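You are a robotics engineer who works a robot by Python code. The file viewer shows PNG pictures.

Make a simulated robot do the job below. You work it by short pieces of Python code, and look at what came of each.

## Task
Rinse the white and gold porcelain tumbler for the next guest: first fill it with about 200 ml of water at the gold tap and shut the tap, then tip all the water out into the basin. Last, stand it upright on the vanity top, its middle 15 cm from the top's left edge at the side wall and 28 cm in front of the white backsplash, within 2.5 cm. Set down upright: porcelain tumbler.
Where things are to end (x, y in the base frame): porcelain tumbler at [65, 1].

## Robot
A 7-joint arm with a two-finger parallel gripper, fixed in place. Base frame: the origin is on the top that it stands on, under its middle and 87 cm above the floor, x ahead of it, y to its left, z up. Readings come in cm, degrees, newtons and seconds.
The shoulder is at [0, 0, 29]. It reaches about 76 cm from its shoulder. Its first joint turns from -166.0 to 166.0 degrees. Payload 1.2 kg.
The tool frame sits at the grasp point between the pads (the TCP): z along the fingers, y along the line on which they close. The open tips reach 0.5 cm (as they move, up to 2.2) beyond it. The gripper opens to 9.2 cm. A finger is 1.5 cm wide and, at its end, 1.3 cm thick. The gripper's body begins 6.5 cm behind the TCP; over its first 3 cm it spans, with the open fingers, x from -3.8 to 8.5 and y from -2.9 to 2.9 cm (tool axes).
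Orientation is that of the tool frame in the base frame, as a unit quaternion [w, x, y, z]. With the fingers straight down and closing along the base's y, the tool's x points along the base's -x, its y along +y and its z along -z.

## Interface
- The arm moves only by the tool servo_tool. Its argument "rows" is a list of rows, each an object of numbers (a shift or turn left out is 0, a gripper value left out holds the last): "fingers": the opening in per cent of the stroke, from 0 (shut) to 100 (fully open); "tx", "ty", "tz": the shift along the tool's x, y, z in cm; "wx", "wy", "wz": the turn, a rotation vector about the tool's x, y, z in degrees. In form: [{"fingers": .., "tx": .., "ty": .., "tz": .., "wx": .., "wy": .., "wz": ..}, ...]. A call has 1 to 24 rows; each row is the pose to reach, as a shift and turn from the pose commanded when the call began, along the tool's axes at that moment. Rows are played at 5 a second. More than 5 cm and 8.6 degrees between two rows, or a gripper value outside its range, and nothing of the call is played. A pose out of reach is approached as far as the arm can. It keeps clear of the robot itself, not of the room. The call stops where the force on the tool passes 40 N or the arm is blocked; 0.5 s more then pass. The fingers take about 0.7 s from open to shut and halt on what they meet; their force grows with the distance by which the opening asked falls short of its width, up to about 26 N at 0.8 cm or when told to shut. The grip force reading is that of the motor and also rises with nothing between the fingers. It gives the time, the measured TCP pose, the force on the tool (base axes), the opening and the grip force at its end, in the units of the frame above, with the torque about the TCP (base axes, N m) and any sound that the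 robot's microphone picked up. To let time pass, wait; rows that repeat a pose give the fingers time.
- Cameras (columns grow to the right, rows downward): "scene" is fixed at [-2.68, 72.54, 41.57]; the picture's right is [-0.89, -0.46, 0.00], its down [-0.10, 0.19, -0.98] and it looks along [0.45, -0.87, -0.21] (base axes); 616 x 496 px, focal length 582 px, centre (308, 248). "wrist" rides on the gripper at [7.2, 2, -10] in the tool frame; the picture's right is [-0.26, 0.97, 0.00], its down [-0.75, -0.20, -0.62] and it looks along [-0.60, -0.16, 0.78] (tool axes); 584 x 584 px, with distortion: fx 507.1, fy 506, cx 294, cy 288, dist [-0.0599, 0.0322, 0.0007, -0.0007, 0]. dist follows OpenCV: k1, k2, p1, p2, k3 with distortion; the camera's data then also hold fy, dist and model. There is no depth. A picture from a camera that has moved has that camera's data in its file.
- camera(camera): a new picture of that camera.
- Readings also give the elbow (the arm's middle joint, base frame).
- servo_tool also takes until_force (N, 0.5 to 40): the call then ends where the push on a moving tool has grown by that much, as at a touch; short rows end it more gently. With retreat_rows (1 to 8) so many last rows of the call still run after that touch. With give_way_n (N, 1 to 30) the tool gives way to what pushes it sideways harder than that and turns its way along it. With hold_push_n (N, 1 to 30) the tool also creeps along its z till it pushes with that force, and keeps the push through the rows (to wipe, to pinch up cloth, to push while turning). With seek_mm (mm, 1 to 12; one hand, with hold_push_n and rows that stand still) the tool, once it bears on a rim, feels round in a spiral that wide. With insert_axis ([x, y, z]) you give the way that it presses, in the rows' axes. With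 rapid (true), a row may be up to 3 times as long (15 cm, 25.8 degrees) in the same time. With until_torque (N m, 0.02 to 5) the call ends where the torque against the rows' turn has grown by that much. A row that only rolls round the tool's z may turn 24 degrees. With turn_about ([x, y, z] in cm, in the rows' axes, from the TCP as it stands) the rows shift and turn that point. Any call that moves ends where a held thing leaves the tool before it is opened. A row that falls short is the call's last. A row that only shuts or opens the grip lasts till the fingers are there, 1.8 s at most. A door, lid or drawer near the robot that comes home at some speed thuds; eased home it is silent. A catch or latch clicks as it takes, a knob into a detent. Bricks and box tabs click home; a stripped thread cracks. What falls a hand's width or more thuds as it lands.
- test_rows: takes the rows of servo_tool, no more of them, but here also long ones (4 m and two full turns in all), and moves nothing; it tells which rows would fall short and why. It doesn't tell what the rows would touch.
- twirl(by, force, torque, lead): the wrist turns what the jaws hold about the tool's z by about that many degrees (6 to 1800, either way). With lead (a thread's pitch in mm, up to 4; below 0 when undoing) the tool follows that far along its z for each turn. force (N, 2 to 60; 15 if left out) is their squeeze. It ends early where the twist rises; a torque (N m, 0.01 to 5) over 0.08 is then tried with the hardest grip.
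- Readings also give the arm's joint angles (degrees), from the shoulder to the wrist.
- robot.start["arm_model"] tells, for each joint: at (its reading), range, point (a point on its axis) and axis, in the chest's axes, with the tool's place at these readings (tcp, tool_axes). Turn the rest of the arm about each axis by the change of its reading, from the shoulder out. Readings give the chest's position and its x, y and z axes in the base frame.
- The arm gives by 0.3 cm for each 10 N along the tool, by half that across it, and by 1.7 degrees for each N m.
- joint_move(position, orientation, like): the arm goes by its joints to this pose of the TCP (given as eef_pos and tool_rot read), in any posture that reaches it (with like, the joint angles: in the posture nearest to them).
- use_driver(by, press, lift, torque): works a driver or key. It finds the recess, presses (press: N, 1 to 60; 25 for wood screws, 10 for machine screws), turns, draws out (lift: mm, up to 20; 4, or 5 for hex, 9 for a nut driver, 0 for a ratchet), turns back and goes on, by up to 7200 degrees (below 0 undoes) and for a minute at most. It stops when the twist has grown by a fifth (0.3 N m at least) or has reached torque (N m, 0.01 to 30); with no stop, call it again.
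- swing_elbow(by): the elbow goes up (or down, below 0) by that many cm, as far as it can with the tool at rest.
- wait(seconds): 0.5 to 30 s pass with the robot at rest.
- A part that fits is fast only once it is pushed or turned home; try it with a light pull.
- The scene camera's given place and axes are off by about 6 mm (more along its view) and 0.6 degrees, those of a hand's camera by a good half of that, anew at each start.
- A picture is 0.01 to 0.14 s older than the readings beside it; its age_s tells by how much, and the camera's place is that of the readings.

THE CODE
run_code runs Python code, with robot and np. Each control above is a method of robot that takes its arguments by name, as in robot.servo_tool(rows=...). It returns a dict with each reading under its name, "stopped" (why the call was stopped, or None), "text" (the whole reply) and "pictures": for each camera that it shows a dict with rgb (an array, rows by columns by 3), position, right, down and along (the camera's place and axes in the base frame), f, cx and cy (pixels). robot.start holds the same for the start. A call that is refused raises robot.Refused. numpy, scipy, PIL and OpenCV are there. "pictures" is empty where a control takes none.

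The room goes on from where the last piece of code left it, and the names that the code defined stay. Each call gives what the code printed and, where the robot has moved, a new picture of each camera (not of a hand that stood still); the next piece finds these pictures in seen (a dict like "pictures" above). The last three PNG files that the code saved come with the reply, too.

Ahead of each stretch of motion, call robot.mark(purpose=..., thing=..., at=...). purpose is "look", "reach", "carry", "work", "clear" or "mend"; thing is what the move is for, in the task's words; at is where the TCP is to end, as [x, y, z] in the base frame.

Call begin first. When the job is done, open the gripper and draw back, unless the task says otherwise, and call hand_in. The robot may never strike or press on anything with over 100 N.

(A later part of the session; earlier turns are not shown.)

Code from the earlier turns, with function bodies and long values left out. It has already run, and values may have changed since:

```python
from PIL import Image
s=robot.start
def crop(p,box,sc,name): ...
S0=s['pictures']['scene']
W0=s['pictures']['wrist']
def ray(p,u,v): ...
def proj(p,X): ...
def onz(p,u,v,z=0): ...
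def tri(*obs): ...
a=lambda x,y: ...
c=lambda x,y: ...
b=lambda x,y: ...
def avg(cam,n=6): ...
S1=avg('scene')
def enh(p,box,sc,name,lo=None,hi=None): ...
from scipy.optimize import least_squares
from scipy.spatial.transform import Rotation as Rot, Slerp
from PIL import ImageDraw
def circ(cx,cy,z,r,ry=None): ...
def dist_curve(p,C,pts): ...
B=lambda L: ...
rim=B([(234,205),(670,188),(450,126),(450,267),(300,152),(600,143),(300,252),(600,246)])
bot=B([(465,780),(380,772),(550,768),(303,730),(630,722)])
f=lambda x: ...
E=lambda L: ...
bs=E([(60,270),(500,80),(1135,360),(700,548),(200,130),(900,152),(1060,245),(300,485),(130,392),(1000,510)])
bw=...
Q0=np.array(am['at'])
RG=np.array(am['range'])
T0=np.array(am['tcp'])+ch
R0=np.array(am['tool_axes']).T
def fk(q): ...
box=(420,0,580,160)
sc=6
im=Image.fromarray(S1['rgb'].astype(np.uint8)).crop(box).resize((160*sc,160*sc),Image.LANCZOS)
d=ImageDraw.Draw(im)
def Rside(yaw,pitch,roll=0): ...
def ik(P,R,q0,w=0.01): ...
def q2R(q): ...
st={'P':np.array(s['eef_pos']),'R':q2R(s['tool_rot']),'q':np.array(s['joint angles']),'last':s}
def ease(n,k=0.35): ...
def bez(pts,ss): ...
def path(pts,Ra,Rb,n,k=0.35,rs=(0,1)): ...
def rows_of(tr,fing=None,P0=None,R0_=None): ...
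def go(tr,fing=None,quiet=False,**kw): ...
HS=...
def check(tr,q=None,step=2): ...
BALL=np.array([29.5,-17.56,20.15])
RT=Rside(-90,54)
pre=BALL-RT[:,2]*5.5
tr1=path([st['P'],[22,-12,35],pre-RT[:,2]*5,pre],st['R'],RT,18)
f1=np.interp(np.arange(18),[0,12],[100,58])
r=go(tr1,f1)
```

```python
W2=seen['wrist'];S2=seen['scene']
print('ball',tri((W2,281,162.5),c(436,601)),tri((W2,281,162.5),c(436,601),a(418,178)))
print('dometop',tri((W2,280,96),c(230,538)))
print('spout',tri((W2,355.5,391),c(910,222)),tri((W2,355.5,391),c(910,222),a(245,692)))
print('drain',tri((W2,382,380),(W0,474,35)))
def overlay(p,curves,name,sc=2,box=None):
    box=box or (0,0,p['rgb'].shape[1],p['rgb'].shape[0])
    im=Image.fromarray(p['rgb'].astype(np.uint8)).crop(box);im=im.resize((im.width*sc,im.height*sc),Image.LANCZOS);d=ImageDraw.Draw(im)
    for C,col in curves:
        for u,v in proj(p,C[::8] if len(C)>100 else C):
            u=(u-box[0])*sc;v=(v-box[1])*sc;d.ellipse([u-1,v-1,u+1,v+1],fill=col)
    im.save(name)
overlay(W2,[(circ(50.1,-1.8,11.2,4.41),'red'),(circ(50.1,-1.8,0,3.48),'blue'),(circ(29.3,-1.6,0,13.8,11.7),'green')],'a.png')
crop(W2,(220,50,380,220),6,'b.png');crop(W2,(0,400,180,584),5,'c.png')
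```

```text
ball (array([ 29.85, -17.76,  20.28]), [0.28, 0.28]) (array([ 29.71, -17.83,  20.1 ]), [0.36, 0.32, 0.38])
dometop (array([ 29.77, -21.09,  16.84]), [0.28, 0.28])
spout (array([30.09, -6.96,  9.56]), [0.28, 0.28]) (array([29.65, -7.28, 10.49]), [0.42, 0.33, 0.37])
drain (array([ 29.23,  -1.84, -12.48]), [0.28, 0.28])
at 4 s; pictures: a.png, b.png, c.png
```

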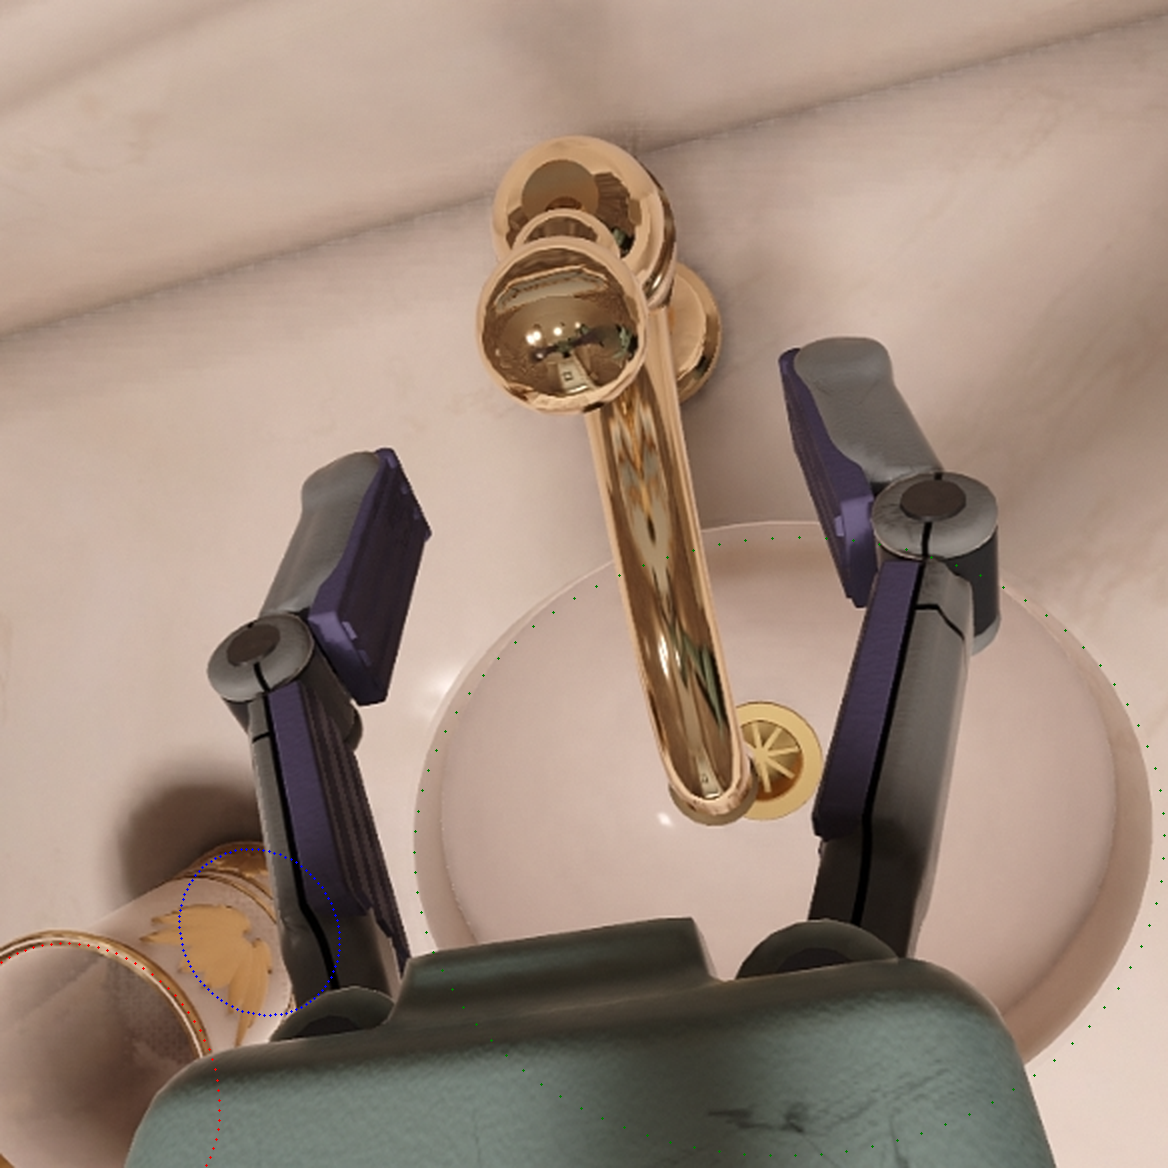

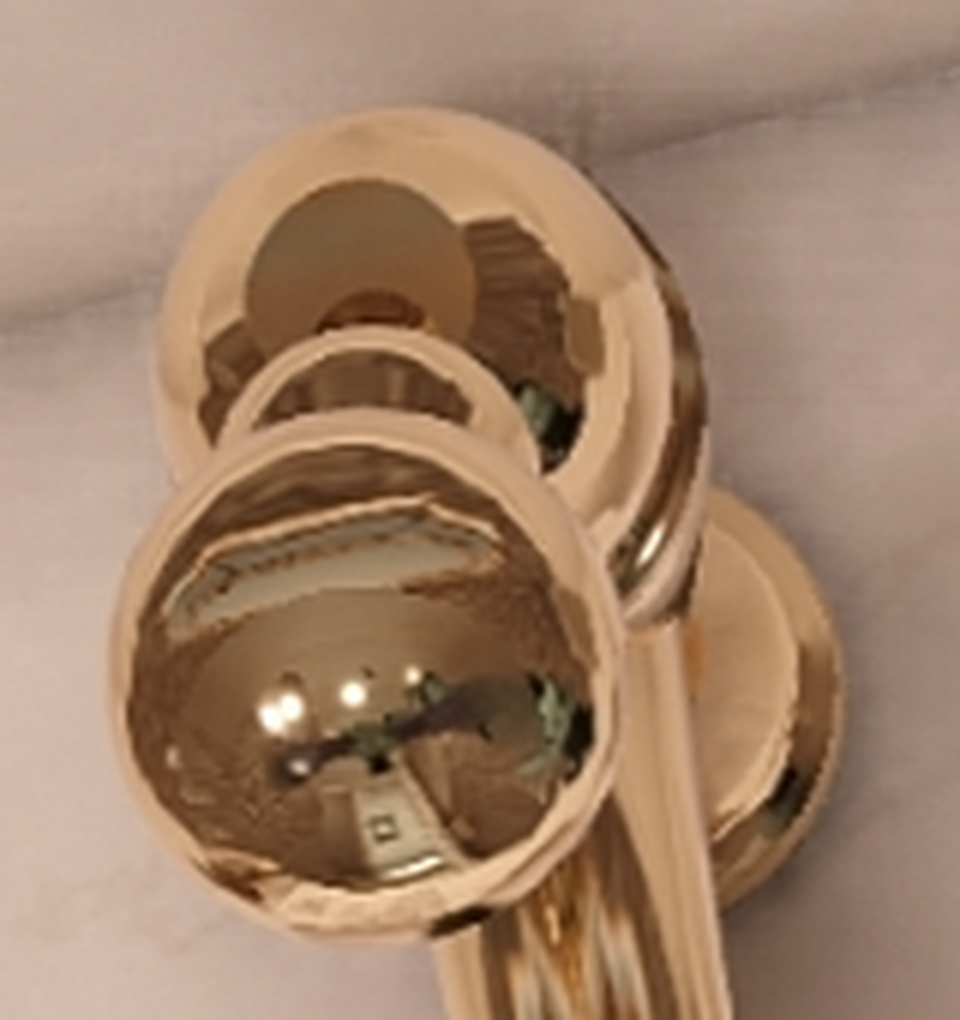

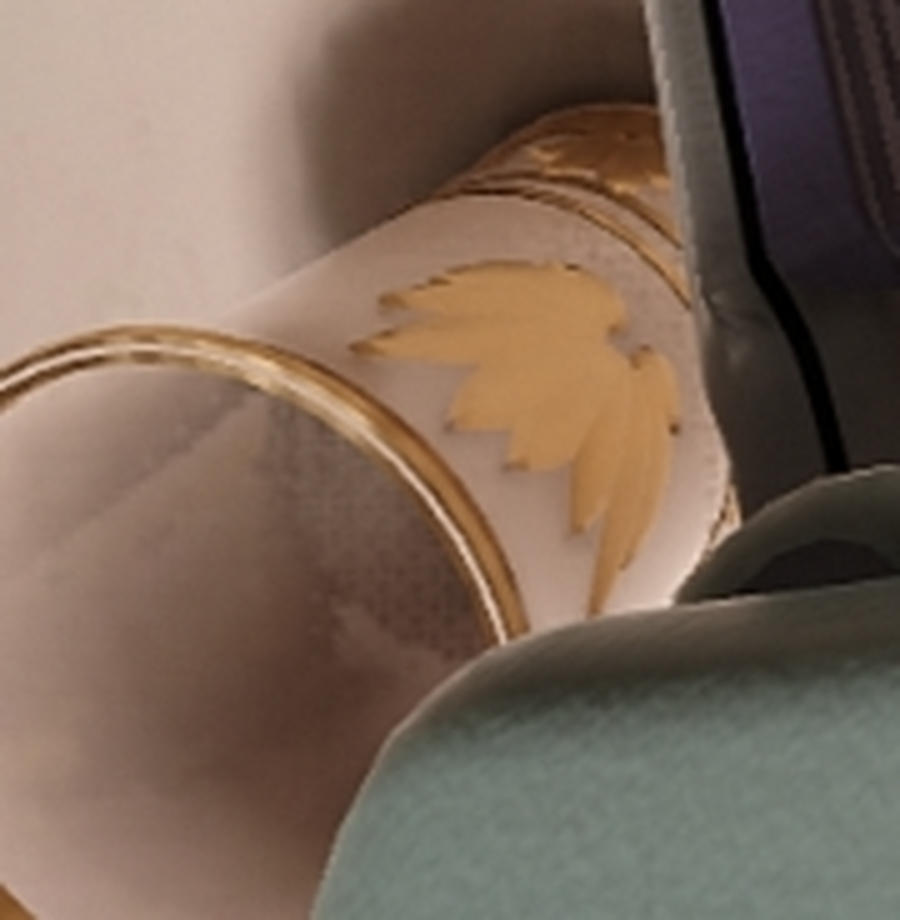

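```python
def corr(p,e):
    M=np.stack([p['right'],p['down'],p['along']],1);q=dict(p)
    q['position']=p['position']+M@e[:3];M2=M@Rot.from_rotvec(e[3:],degrees=True).as_matrix()
    q['right'],q['down'],q['along']=M2.T;return q
def rad_res(p,pts,cx,cy,z,rx,ry=None):
    ry=ry or rx;out=[]
    for u,v in pts:
        g=lambda u,v:(lambda X:np.hypot((X[0]-cx)/rx,(X[1]-cy)/ry)-1)(onz(p,u,v,z))
        g0=g(u,v);out.append(g0/np.hypot(g(u+.5,v)-g0,g(u,v+.5)-g0)*.5)
    return np.array(out)
H=lambda L:[(x/2,y/2) for x,y in L]
bw2=H([(780,521),(600,568),(500,660),(430,775),(415,870),(1150,820),(1100,670),(1030,590),(1120,965),(1040,1055)])
rim2=[(x/5,400+y/5) for x,y in [(0,378),(150,324),(300,358),(430,460),(522,620)]]
bot2=[(x/5,400+y/5) for x,y in [(540,120),(620,103)]]
P2=np.array(r['eef_pos']);R2=q2R(r['tool_rot']);P0_=np.array(s['eef_pos']);R00=q2R(s['tool_rot'])
def F(x):
    es,ew=x[:6],x[6:12];Sa=corr(S0,es);Wa=corr(W0,ew);Wb=corr(W2,ew)
    ball,dome,sp,dr=x[12:24].reshape(4,3);bas=x[24:28];cup=x[28:33];zt=x[33:36]
    o=[es/np.array([.4,.4,.8,.4,.4,.4]),ew/np.array([.25,.25,.35,.25,.25,.25])]
    for X,obs in [(ball,[(Sa,a(418,178)[1:]),(Wa,c(436,601)[1:]),(Wb,(220+367/6,50+677/6))]),(dome,[(Sa,a(455,295)[1:]),(Wa,c(228,540)[1:]),(Wb,(220+360/6,50+288/6))]),(sp,[(Sa,a(245,692)[1:]),(Wa,c(912,226)[1:]),(Wb,(356,390.5))]),(dr,[(Wa,(474,35)),(Wb,(382,380.5))])]:
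        for p,uv in obs:o.append((proj(p,X)[0]-uv)/0.8)
    o+=[rad_res(Sa,bs,*bas[:2],0,*bas[2:])/.7,rad_res(Wa,bw,*bas[:2],0,*bas[2:])/1.5,rad_res(Wb,bw2,*bas[:2],0,*bas[2:])/1.5]
    o+=[rad_res(Sa,rim,*cup[:3],cup[3]-.08)/.5,rad_res(Sa,bot[:3],*cup[:2],0,cup[4])/.7,rad_res(Wb,rim2,*cup[:4]),rad_res(Wb,bot2,*cup[:2],0,cup[4]),[(cup[4]-3.46)/.05]]
    for p,P,R,X,uv in [(Wb,P2,R2,[zt[2],-2.64,zt[0]],(390,450)),(Wb,P2,R2,[-zt[2],-2.64,zt[0]],(431,535)),(Wb,P2,R2,[zt[2],2.64,zt[0]],(781,357)),(Wa,P0_,R00,[zt[2],-4.6,zt[1]],(237,538)),(Wa,P0_,R00,[-zt[2],-4.6,zt[1]],(288,618)),(Wa,P0_,R00,[zt[2],4.6,zt[1]],(963,372))]:
        o.append((proj(p,P+R@np.array(X))[0]-np.array(uv)/2)/3)
    return np.concatenate(o)
x0=np.r_[np.zeros(12),29.6,-17.7,20.2,29.6,-21,16.6,29.6,-7.1,10.5,29.3,-1.8,-12.5,29.3,-1.6,13.7,11.6,50.1,-2,11.2,4.4,3.46,1.8,.5,.7]
rb=least_squares(F,x0,diff_step=None,x_scale=1);x=rb.x
print(rb.cost,len(rb.fun));print('es',x[:6],'ew',x[6:12]);print(x[12:24].reshape(4,3));print(x[24:28],x[28:33],x[33:]);print(rb.fun)
ES,EW=x[:6].copy(),x[6:12].copy()
```

```text
39.49293404702964 95
es [-0.35 -0.13 -0.38  0.07 -0.28 -0.45] ew [ 0.05  0.44 -0.2   0.12 -0.2  -0.05]
[[ 30.05 -17.65  20.33]
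 [ 30.05 -21.06  16.65]
 [ 30.03  -7.08  10.63]
 [ 29.41  -1.68 -12.58]]
[29.44 -1.74 13.62 11.86] [50.32 -1.75 11.31  4.46  3.47] [1.67 0.08 0.73]
[-0.88 -0.34 -0.48  0.19 -0.7  -1.12  0.21  1.76 -0.57  0.5  -0.79 -0.22
  0.38 -0.06 -0.53  0.36  0.12  0.32  1.35  0.15  0.2  -0.09 -0.32  0.05
 -1.01  0.46 -1.89  1.15  1.17  1.09 -0.65  0.07  0.13  0.58 -0.06 -0.04
  0.27 -1.29 -0.94 -0.18 -1.09  0.12  0.17  1.12  0.64  1.99  1.2   0.15
 -0.36  1.03  2.32  1.22  0.91  0.29  0.05 -0.3  -4.23 -1.53  1.4  -1.59
 -1.15  1.3   0.64 -0.34  0.36  0.6   0.8   0.32  0.37  0.02  0.27  0.85
 -0.55 -0.99 -0.15 -1.27  0.23  0.22 -0.41 -0.25  0.81  0.02  0.16  1.25
  0.29  0.63 -0.17 -0.88  0.7  -0.52 -0.35 -0.69  0.15  0.63 -0.75]
at 4 s; pictures: none, as the robot has not moved
```

```python
st['P']=st['P']+np.array([.05,.07,.03])
BALL=np.array([30.0,-17.68,20.3]);G=BALL-RT[:,2]*0.55
tr=path([st['P'],G-RT[:,2]*2.5,G],RT,RT,6,k=.5)+[(G,RT)]*3
r=go(tr,[58,56,53,50,47,44,25,25,25])
```

```text
time_s: 6.6
eef_pos: [30.07, -17.54, 20.8]
tool_rot: [-0.217, -0.672, 0.674, -0.217]
ft_force: [0.4, -0.4, 0.0]
mean force: [-0.57, 0.55, 0.98]
torque: [-0.02, -0.05, -0.03]
width: 2.87
grip_force: 16.2
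joint angles: [41.0, 26.3, 47.4, 122.3, 62.5, 23.0, -121.4]
elbow: [12.43, -7.83, 54.01]
joints allow a turn about the tool's z of: [290.0, -50.0]
chest position: [-0.05, -0.04, 28.99]
chest axes: [[1.0, 0.0, 0.0], [0.0, 1.0, 0.0], [0.0, 0.0, 1.0]]
err [ 0.07 -0.18  0.06] [ 0.26 -0.05 -0.15]
at 7 s; pictures: scene, wrist
```

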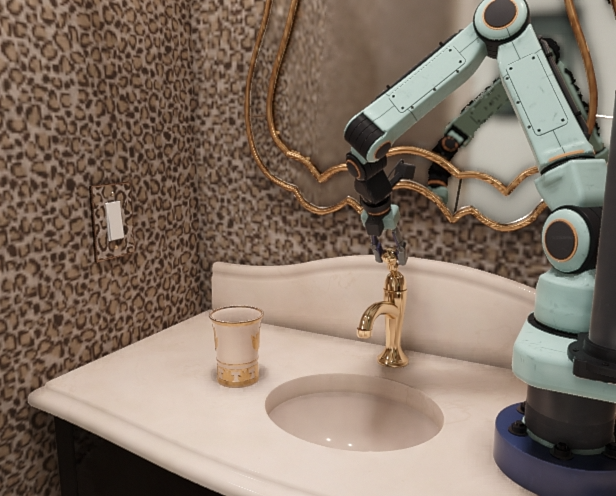

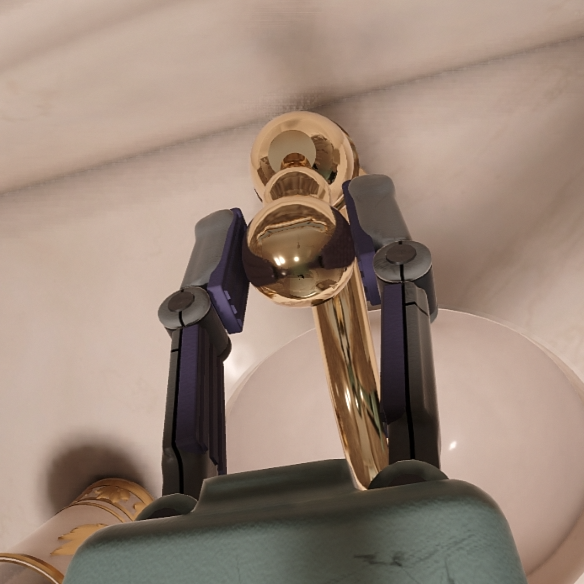

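```python
W3=seen['wrist'];S3=seen['scene']
PIV=np.array([30,-21.05,14.7])
def lev(a_,G_=None,piv=None):
    G_=G if G_ is None else G_;piv=PIV if piv is None else piv
    M=Rot.from_euler('x',a_,degrees=True).as_matrix();return piv+M@(G_-piv),M@RT
robot.mark(purpose='work',thing='gold tap lever',at=lev(9)[0].round(1).tolist())
r=go([lev(9*t) for t in ease(6,.3)],until_force=9)
crop(r['pictures']['scene'],(320,220,450,460),4,'a.png')
```

```text
time_s: 8.2
eef_pos: [29.96, -18.3, 21.23]
tool_rot: [0.165, 0.688, -0.687, 0.165]
ft_force: [-1.7, 2.5, 1.2]
torque: [0.04, 0.11, -0.03]
width: 2.87
grip_force: 15.6
joint angles: [49.3, 23.2, 48.0, 119.2, 52.5, 29.0, -127.4]
elbow: [10.1, -8.57, 54.83]
joints allow a turn about the tool's z of: [300.0, -40.0]
chest position: [-0.05, -0.04, 28.99]
chest axes: [[1.0, 0.0, 0.0], [0.0, 1.0, 0.0], [0.0, 0.0, 1.0]]
err [-0.04  0.05 -0.02] [0.01 0.02 0.08]
Traceback (most recent call last):
  File "code11", line 9, in <module>
    crop(r['pictures']['scene'],(320,220,450,460),4,'a.png')
         ~~~~~~~~~~~~~^^^^^^^^^
KeyError: 'scene'
at 8 s; pictures: scene, wrist
```

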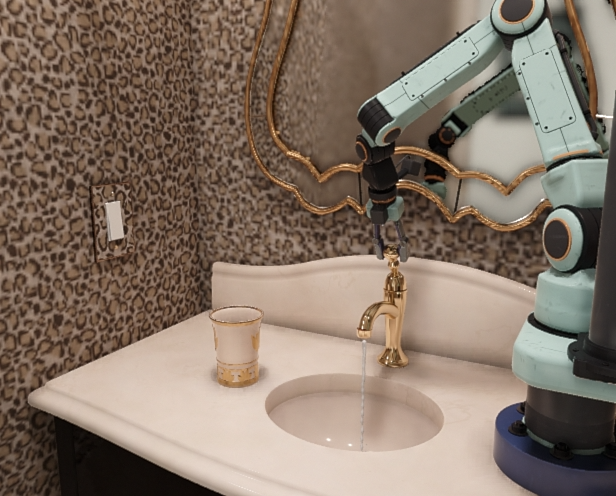

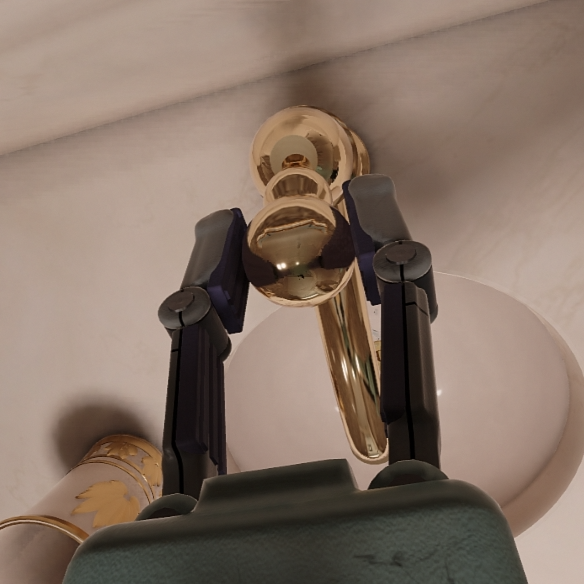

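```python
W4=seen['wrist'];S4=seen['scene']
crop(S4,(335,320,395,460),8,'a.png')
Sc=corr(S4,ES)
D=S4['rgb'].astype(float)-S3['rgb'].astype(float)
for v in (342,346,352,360,380,400,420,440):
    dd=(D[v-1:v+2,355:373,2]-D[v-1:v+2,355:373,0]).mean(0);dd-=np.median(dd);w=np.clip(dd,0,None);w[w<w.max()*.15]=0
    u=355+(w*np.arange(18)).sum()/w.sum()+.5
    o,d_=ray(Sc,u,v);print(v,u,w.sum()/w.max(),o+d_*(-7.08-o[1])/d_[1])
o,d_=ray(Sc,*a(240,742)[1:]);print('spout end',o+d_*(-7.08-o[1])/d_[1])
CUP=np.array([50.32,-1.75,0]);GH=5.7;AL=25
RC=Rside(-45,AL);GC=CUP+[0,0,GH];preC=GC-RC[:,2]*7.5
Ra=st['R'];Pa=st['P']
tr2=[(Pa,Ra)]*2+path([Pa,Pa-Ra[:,2]*9,[36,2,27],preC-RC[:,2]*7+[0,0,1],preC],Ra,RC,18,rs=(0.08,0.92))
check(tr2)
f2=np.r_[55,60,np.interp(np.arange(18),[0,4,12],[60,60,100])]
print(robot.test_rows(rows=rows_of(tr2,f2))['text'])
```

```text
342 364.11442786069654 3.9801980198019806 [29.98 -7.08  8.54]
346 364.1132596685083 3.7708333333333335 [29.96 -7.08  7.88]
352 364.21 3.79746835443038 [29.92 -7.08  6.89]
360 363.54098360655735 3.3888888888888893 [29.99 -7.08  5.54]
380 363.38307692307694 3.217821782178218 [29.92 -7.08  2.17]
400 362.81075697211156 3.1772151898734173 [29.92 -7.08 -1.26]
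420 361.6115241635688 3.0919540229885056 [30.03 -7.08 -4.77]
440 361.610599078341 3.056338028169014 [29.94 -7.08 -8.29]
spout end [29.98 -7.08  9.53]
0 [ 30.   -18.35  21.25] [  49.   23.   48.  119.   53.   29. -127.] 0.0 ymin -23.2 zmin 20.2 elb [10. -9. 55.]
2 [ 30.   -18.25  21.44] [  49.   23.   48.  119.   53.   29. -127.] 0.0 ymin -23.1 zmin 20.4 elb [10. -9. 55.]
4 [ 30.18 -16.82  23.24] [  48.   20.   49.  118.   54.   34. -128.] 0.0 ymin -21.6 zmin 22.2 elb [10. -7. 56.]
6 [ 31.28 -12.7   25.21] [  41.   17.   53.  120.   58.   33. -125.] 0.0 ymin -16.6 zmin 24.1 elb [ 9. -5. 56.]
8 [33.36 -7.17 24.97] [  26.   22.   55.  121.   69.   27. -121.] 0.01 ymin -9.9 zmin 23.7 elb [12. -3. 55.]
10 [35.81 -2.17 22.73] [  10.   32.   52.  119.   79.   18. -117.] 0.01 ymin -5.2 zmin 21.4 elb [17. -1. 53.]
12 [38.49  1.77 19.06] [  -4.   43.   43.  115.   84.    8. -113.] 0.01 ymin -1.9 zmin 17.8 elb [21.  4. 49.]
14 [41.39  4.11 14.46] [ -15.   54.   32.  110.   84.   -2. -112.] 0.0 ymin -0.2 zmin 13.3 elb [23.  8. 44.]
16 [44.    4.13 10.55] [ -18.   63.   26.  104.   83.  -12. -112.] 0.0 ymin -0.5 zmin 9.6 elb [25. 10. 40.]
18 [45.39  3.18  8.98] [ -17.   66.   24.  100.   81.  -14. -114.] 0.0 ymin -1.5 zmin 8.0 elb [26.  9. 38.]
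19 [45.51  3.06  8.87] [ -17.   66.   24.  100.   81.  -14. -115.] 0.0 ymin -1.6 zmin 7.9 elb [26.  9. 38.]
max step 3.0150157054910096 5.431151889185095
every row is in reach
at 10 s; pictures: scene, wrist, a.png
```

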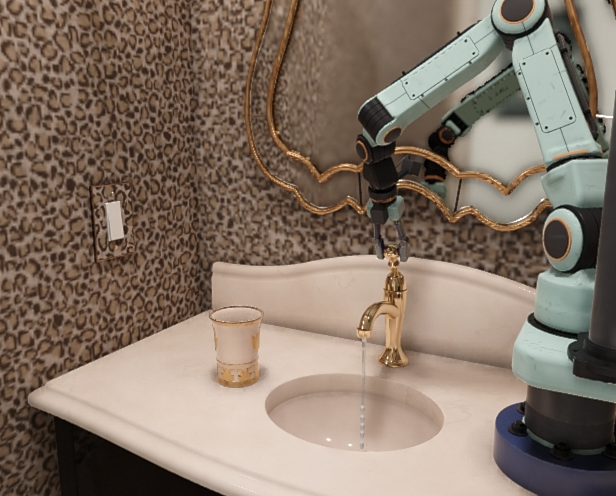

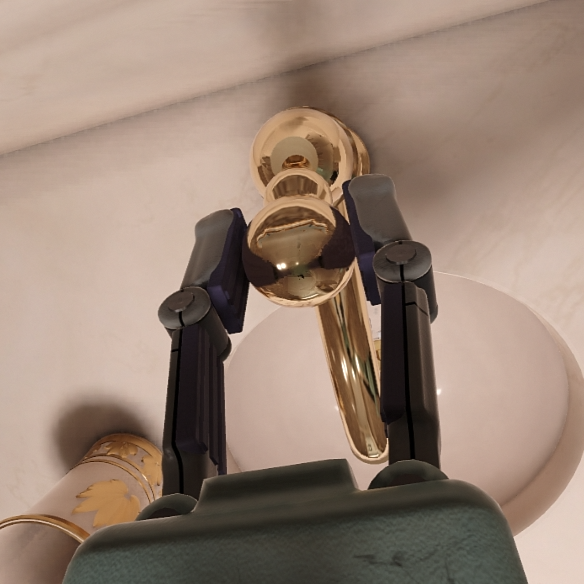

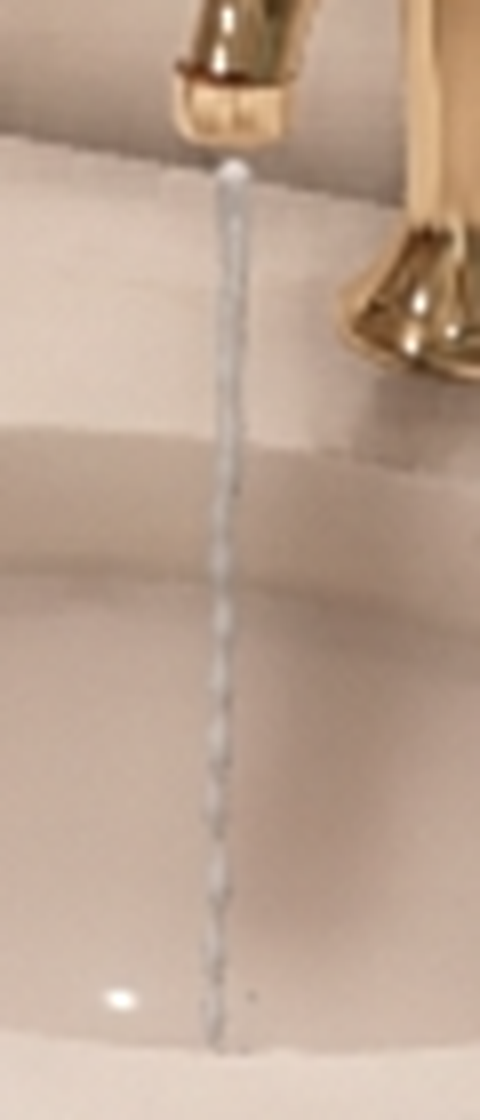

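```python
RC=Rside(-40,AL);preC=GC-RC[:,2]*7.5
tr2=[(Pa,Ra)]*2+path([Pa,Pa-Ra[:,2]*9,[36,0,26],preC-RC[:,2]*6+[0,0,1],preC],Ra,RC,18,rs=(0.08,0.92))
robot.mark(purpose='clear',thing='gold tap lever',at=Pa.round(1).tolist())
go(tr2[:1],[58],quiet=True)
robot.mark(purpose='reach',thing='porcelain tumbler',at=GC.round(1).tolist())
r=go(tr2[2:],f2[2:])
```

```text
time_s: 14.5
eef_pos: [45.16, 2.65, 8.94]
tool_rot: [0.184, 0.791, -0.29, 0.506]
ft_force: [-0.1, 0.0, 0.2]
torque: [-0.01, 0.02, 0.01]
width: 9.18
grip_force: 0.0
joint angles: [-25.8, 61.5, 8.6, 107.5, 68.2, -14.3, -109.6]
elbow: [23.88, 12.33, 40.28]
joints allow a turn about the tool's z of: [280.0, -70.0]
chest position: [-0.05, -0.04, 28.99]
chest axes: [[1.0, 0.0, 0.0], [0.0, 1.0, 0.0], [0.0, 0.0, 1.0]]
err [0.05 0.03 0.07] [-0.   -0.21 -0.18]
at 15 s; pictures: scene, wrist
```

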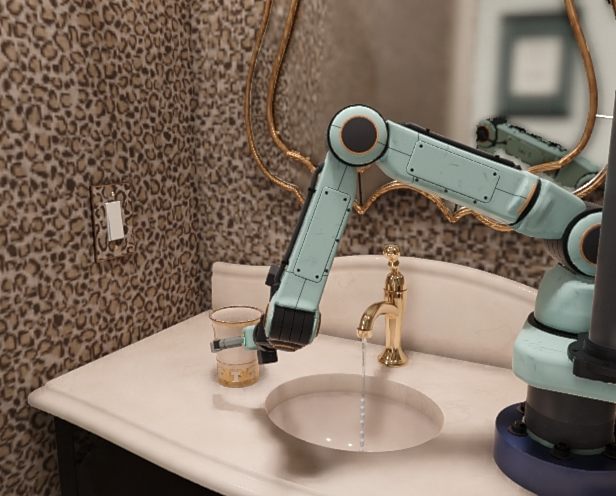

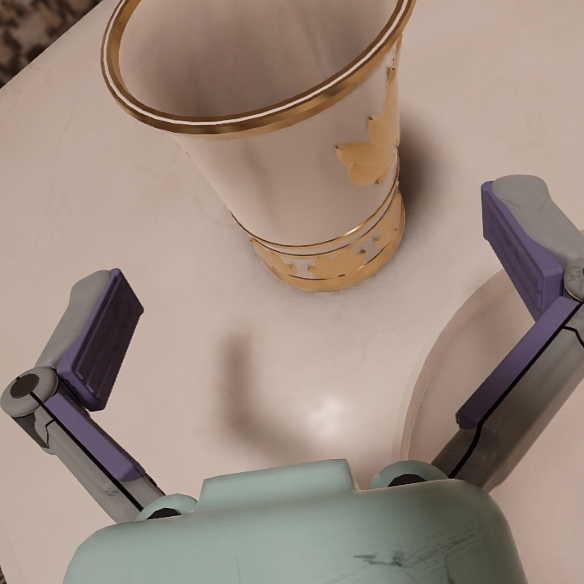

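```python
W5=corr(seen['wrist'],EW);S5=seen['scene']
overlay(W5,[(circ(*CUP[:2],11.3,4.46),'red'),(circ(*CUP[:2],0,3.47),'blue'),(circ(*CUP[:2],3.7,3.5),'green')],'a.png',3,(80,0,440,320))
```

```text
at 15 s; pictures: a.png
```

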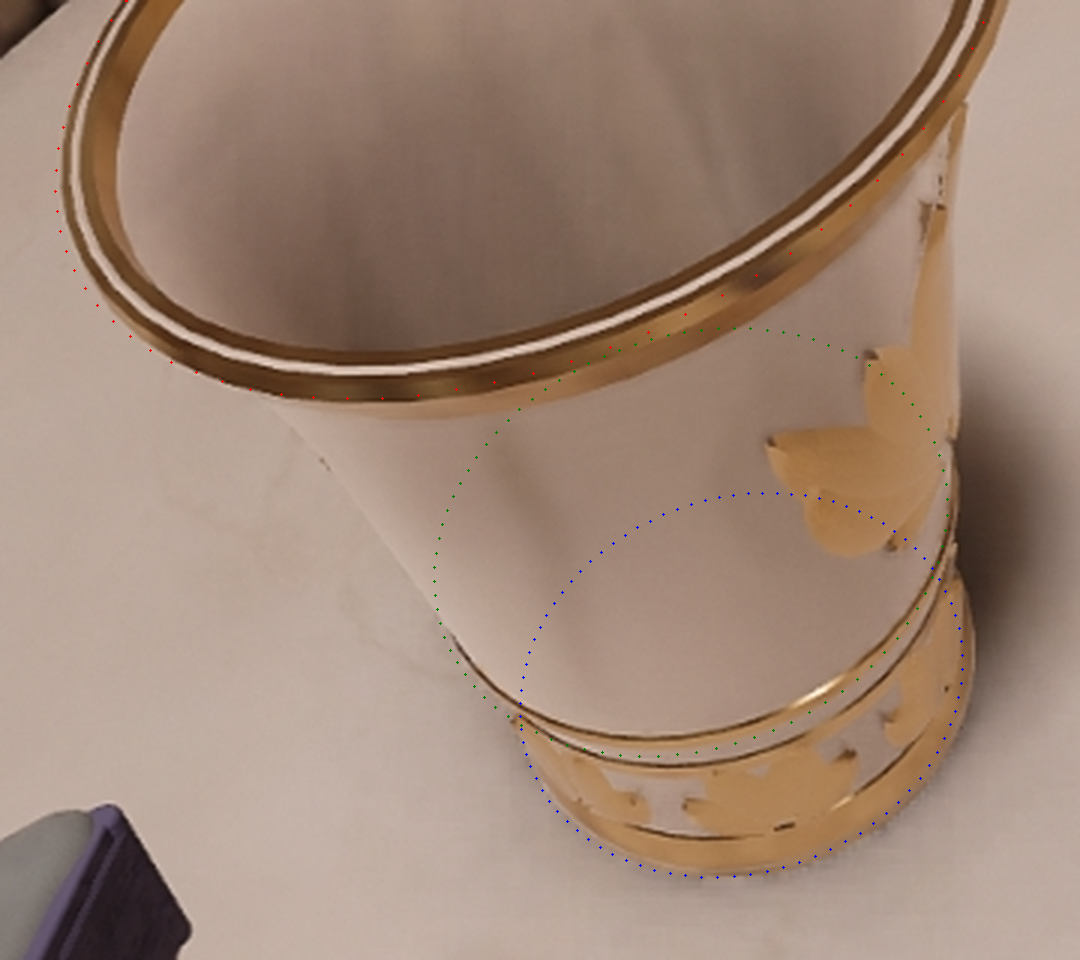

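```python
CUP=np.array([50.25,-1.87,0]);GC=CUP+[0,0,GH]+0.3*RC[:,2]
tr=path([st['P'],GC],RC,RC,7,k=.45)+[(GC,RC)]*3
r=go(tr,[100]*7+[80,66,60])
```

```text
time_s: 21.6
eef_pos: [50.5, -2.03, 5.68]
tool_rot: [0.184, 0.792, -0.29, 0.506]
ft_force: [1.3, 0.2, 0.3]
mean force: [0.12, 0.39, 0.25]
torque: [-0.01, 0.0, 0.04]
width: 6.99
grip_force: 25.9
joint angles: [-19.1, 68.8, 3.0, 94.8, 58.5, -19.0, -119.1]
elbow: [26.41, 9.43, 36.72]
joints allow a turn about the tool's z of: [300.0, -100.0]
chest position: [-0.05, -0.04, 28.99]
chest axes: [[1.0, 0.0, 0.0], [0.0, 1.0, 0.0], [0.0, 0.0, 1.0]]
err [0.04 0.01 0.11] [ 0.02 -0.16 -0.15]
at 22 s; pictures: scene, wrist
```

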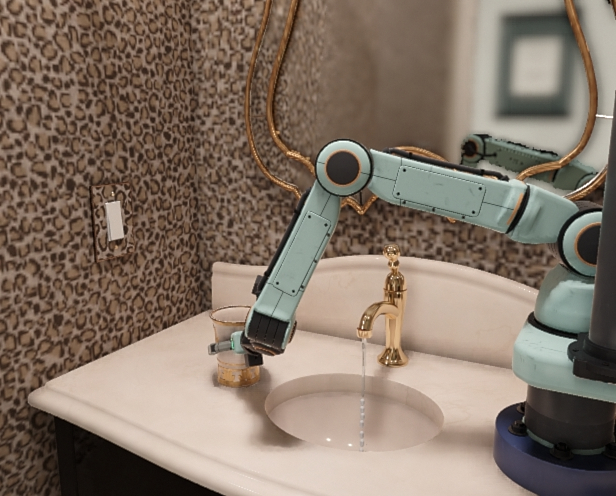

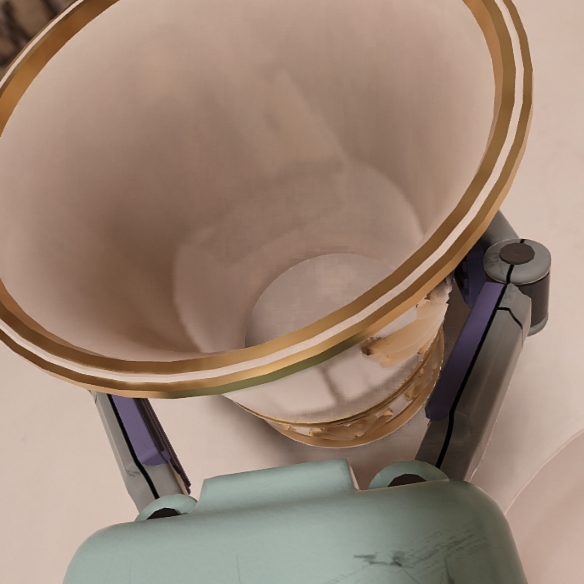

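```python
W6=corr(seen['wrist'],EW);S6=seen['scene'];r6=r
overlay(W6,[(circ(*CUP[:2],11.3,4.3),'red'),(circ(*CUP[:2],0,3.47),'blue'),(circ(*CUP[:2],0.8,3.05),'green'),(circ(*CUP[:2],3.8,3.15),'cyan'),(circ(*CUP[:2],7,3.3),'yellow')],'a.png',2)
enh(W6,(140,120,460,400),3,'b.png',90,180)
```

```text
at 22 s; pictures: a.png, b.png
```

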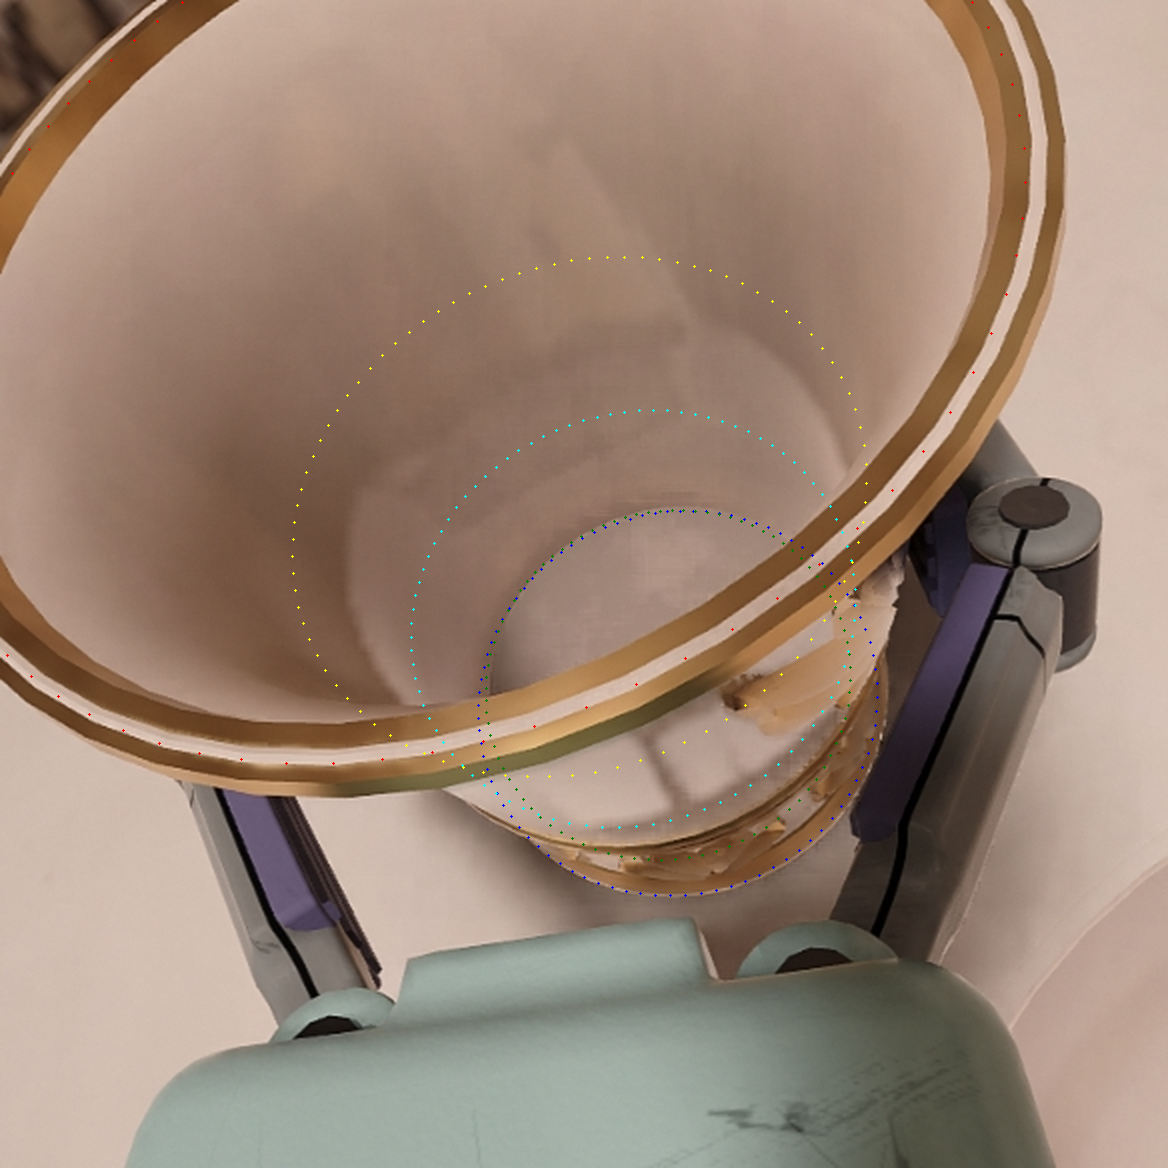

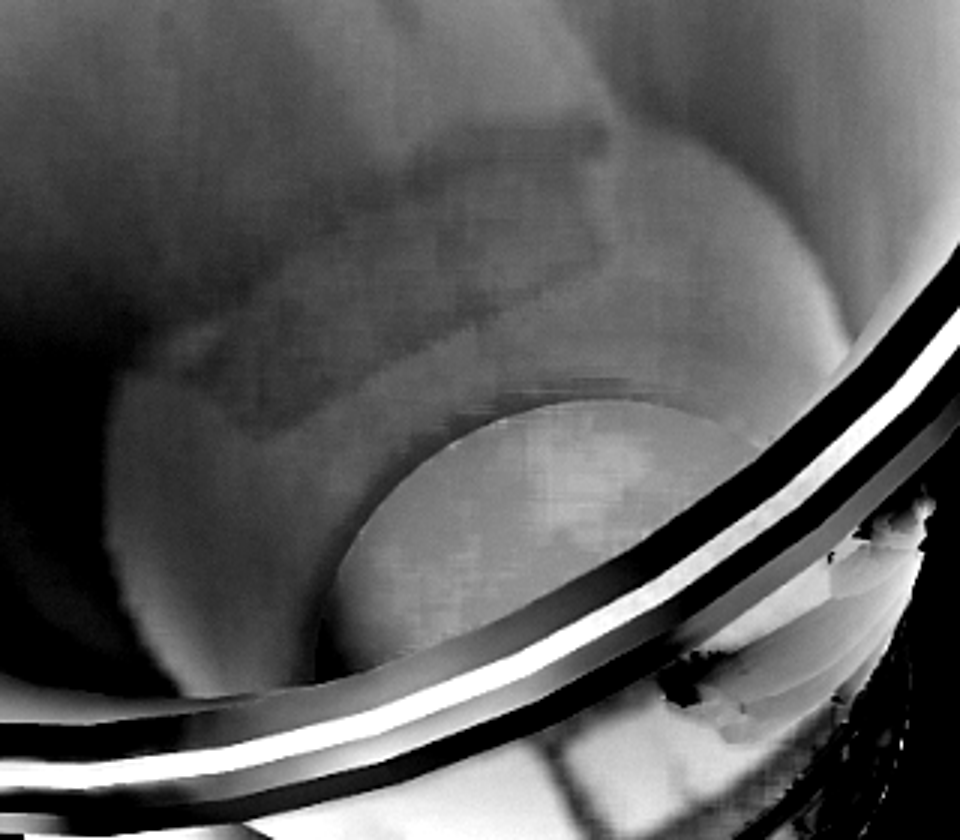

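```python
P6=np.array(r6['eef_pos']);R6=q2R(r6['tool_rot'])
cupT=R6.T@(CUP-P6);axT=R6.T@np.array([0,0,1.])
RF=Rside(-60,AL)
def tcp_for(cxyz,R): return np.array(cxyz,float)+[0,0,GH]+0.3*R[:,2]
PF0=tcp_for([30.2,0.2,-3.3],RF);PF1=tcp_for([29.9,-6.5,-3.3],RF)
Pa=st['P']
tr=path([Pa,Pa+[0,0,5],[42,1,10],PF0+[1,1,8],PF0],RC,RF,15)
print(np.array([np.r_[P+R@cupT] for P,R in tr]))
t=robot.test_rows(rows=rows_of(tr+[(PF1,RF)]));print(t['text'])
if 'every row is in reach' in t['text']:
    robot.mark(purpose='carry',thing='porcelain tumbler',at=PF1.round(1).tolist())
    r=go(tr)
    base=[]
    for i in range(3):
        w=robot.wait(seconds=0.5);base.append(w);print(w['time_s'],w['ft_force'],w.get('mean force'),w['torque'])
```

```text
[[50.19 -1.88  0.11]
 [50.04 -1.83  0.91]
 [49.27 -1.58  2.1 ]
 [47.62 -1.13  3.08]
 [45.44 -0.61  3.62]
 [43.09 -0.16  3.82]
 [40.72  0.21  3.75]
 [38.36  0.49  3.44]
 [36.04  0.66  2.85]
 [33.84  0.72  1.9 ]
 [32.    0.65  0.52]
 [30.84  0.49 -1.06]
 [30.33  0.33 -2.41]
 [30.17  0.23 -3.2 ]
 [30.14  0.2  -3.41]]
every row is in reach
time_s: 29.2
eef_pos: [30.44, 0.08, 2.29]
tool_rot: [0.266, 0.73, -0.422, 0.467]
ft_force: [-0.2, 0.4, -2.4]
torque: [-0.03, -0.01, -0.01]
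width: 7.69
grip_force: 26.2
joint angles: [-40.8, 73.0, 5.9, 120.1, 68.4, 6.5, -72.1]
elbow: [21.39, 19.13, 34.29]
joints allow a turn about the tool's z of: [240.0, -100.0]
chest position: [-0.05, -0.04, 28.99]
chest axes: [[1.0, 0.0, 0.0], [0.0, 1.0, 0.0], [0.0, 0.0, 1.0]]
err [0.1  0.12 0.02] [ 0.14 -0.3   0.15]
29.8 [-0.6, 0.3, -1.6] [0.42, -0.02, -2.52] [-0.03, 0.05, -0.01]
30.4 [0.3, 0.1, -1.1] [-0.11, 0.25, -2.12] [-0.02, -0.01, 0.04]
31.0 [-0.9, -0.8, -1.9] [-0.25, 0.04, -2.48] [0.02, -0.01, 0.06]
at 31 s; pictures: scene, wrist
```

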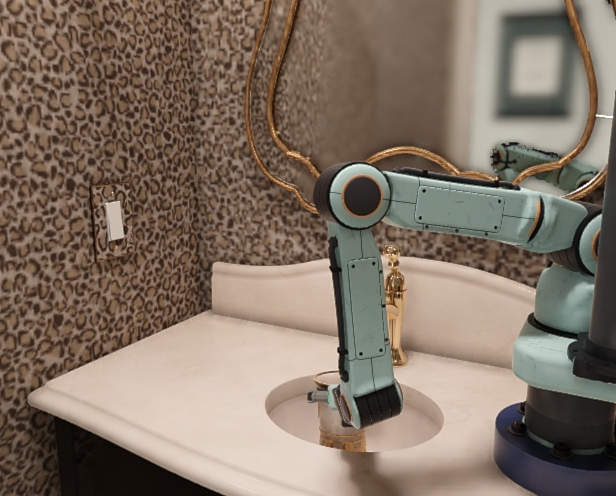

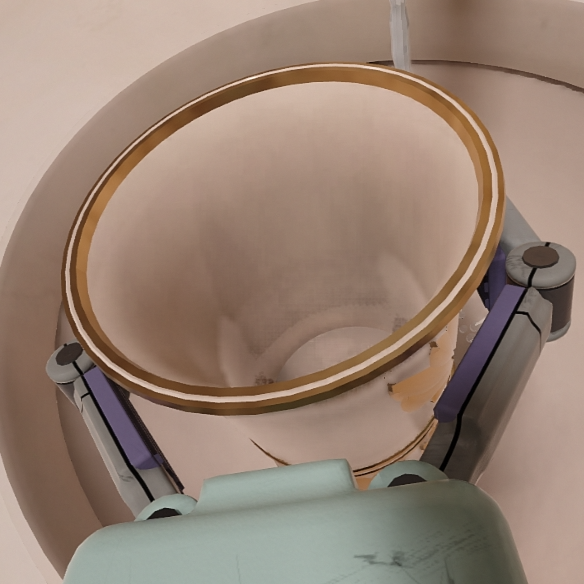

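```python
W7=corr(seen['wrist'],EW);S7=corr(seen['scene'],ES);r7=base[-1]
W7b=corr(robot.camera(camera='wrist')['pictures']['wrist'],EW)
w=robot.wait(seconds=0.5);print(w['text']);base.append(w)
print(np.abs(W7b['rgb'].astype(float)-W7['rgb']).mean())
crop(W7,(0,0,584,584),2,'a.png');crop(W7b,(0,0,584,584),2,'b.png');crop(S7,(280,340,420,470),7,'c.png')
```

```text
time_s: 35.7
eef_pos: [30.45, 0.08, 2.29]
tool_rot: [0.266, 0.73, -0.421, 0.467]
ft_force: [-0.3, 0.6, -1.9]
mean force: [-0.17, -0.07, -2.05]
torque: [-0.06, 0.03, 0.03]
width: 7.69
grip_force: 25.9
joint angles: [-40.8, 73.0, 5.9, 120.1, 68.3, 6.5, -72.1]
elbow: [21.6, 18.74, 34.95]
chest position: [-0.05, -0.04, 28.99]
chest axes: [[1.0, 0.0, 0.0], [0.0, 1.0, 0.0], [0.0, 0.0, 1.0]]
14.95298523800588
at 36 s; pictures: scene, wrist, a.png, b.png, c.png
```

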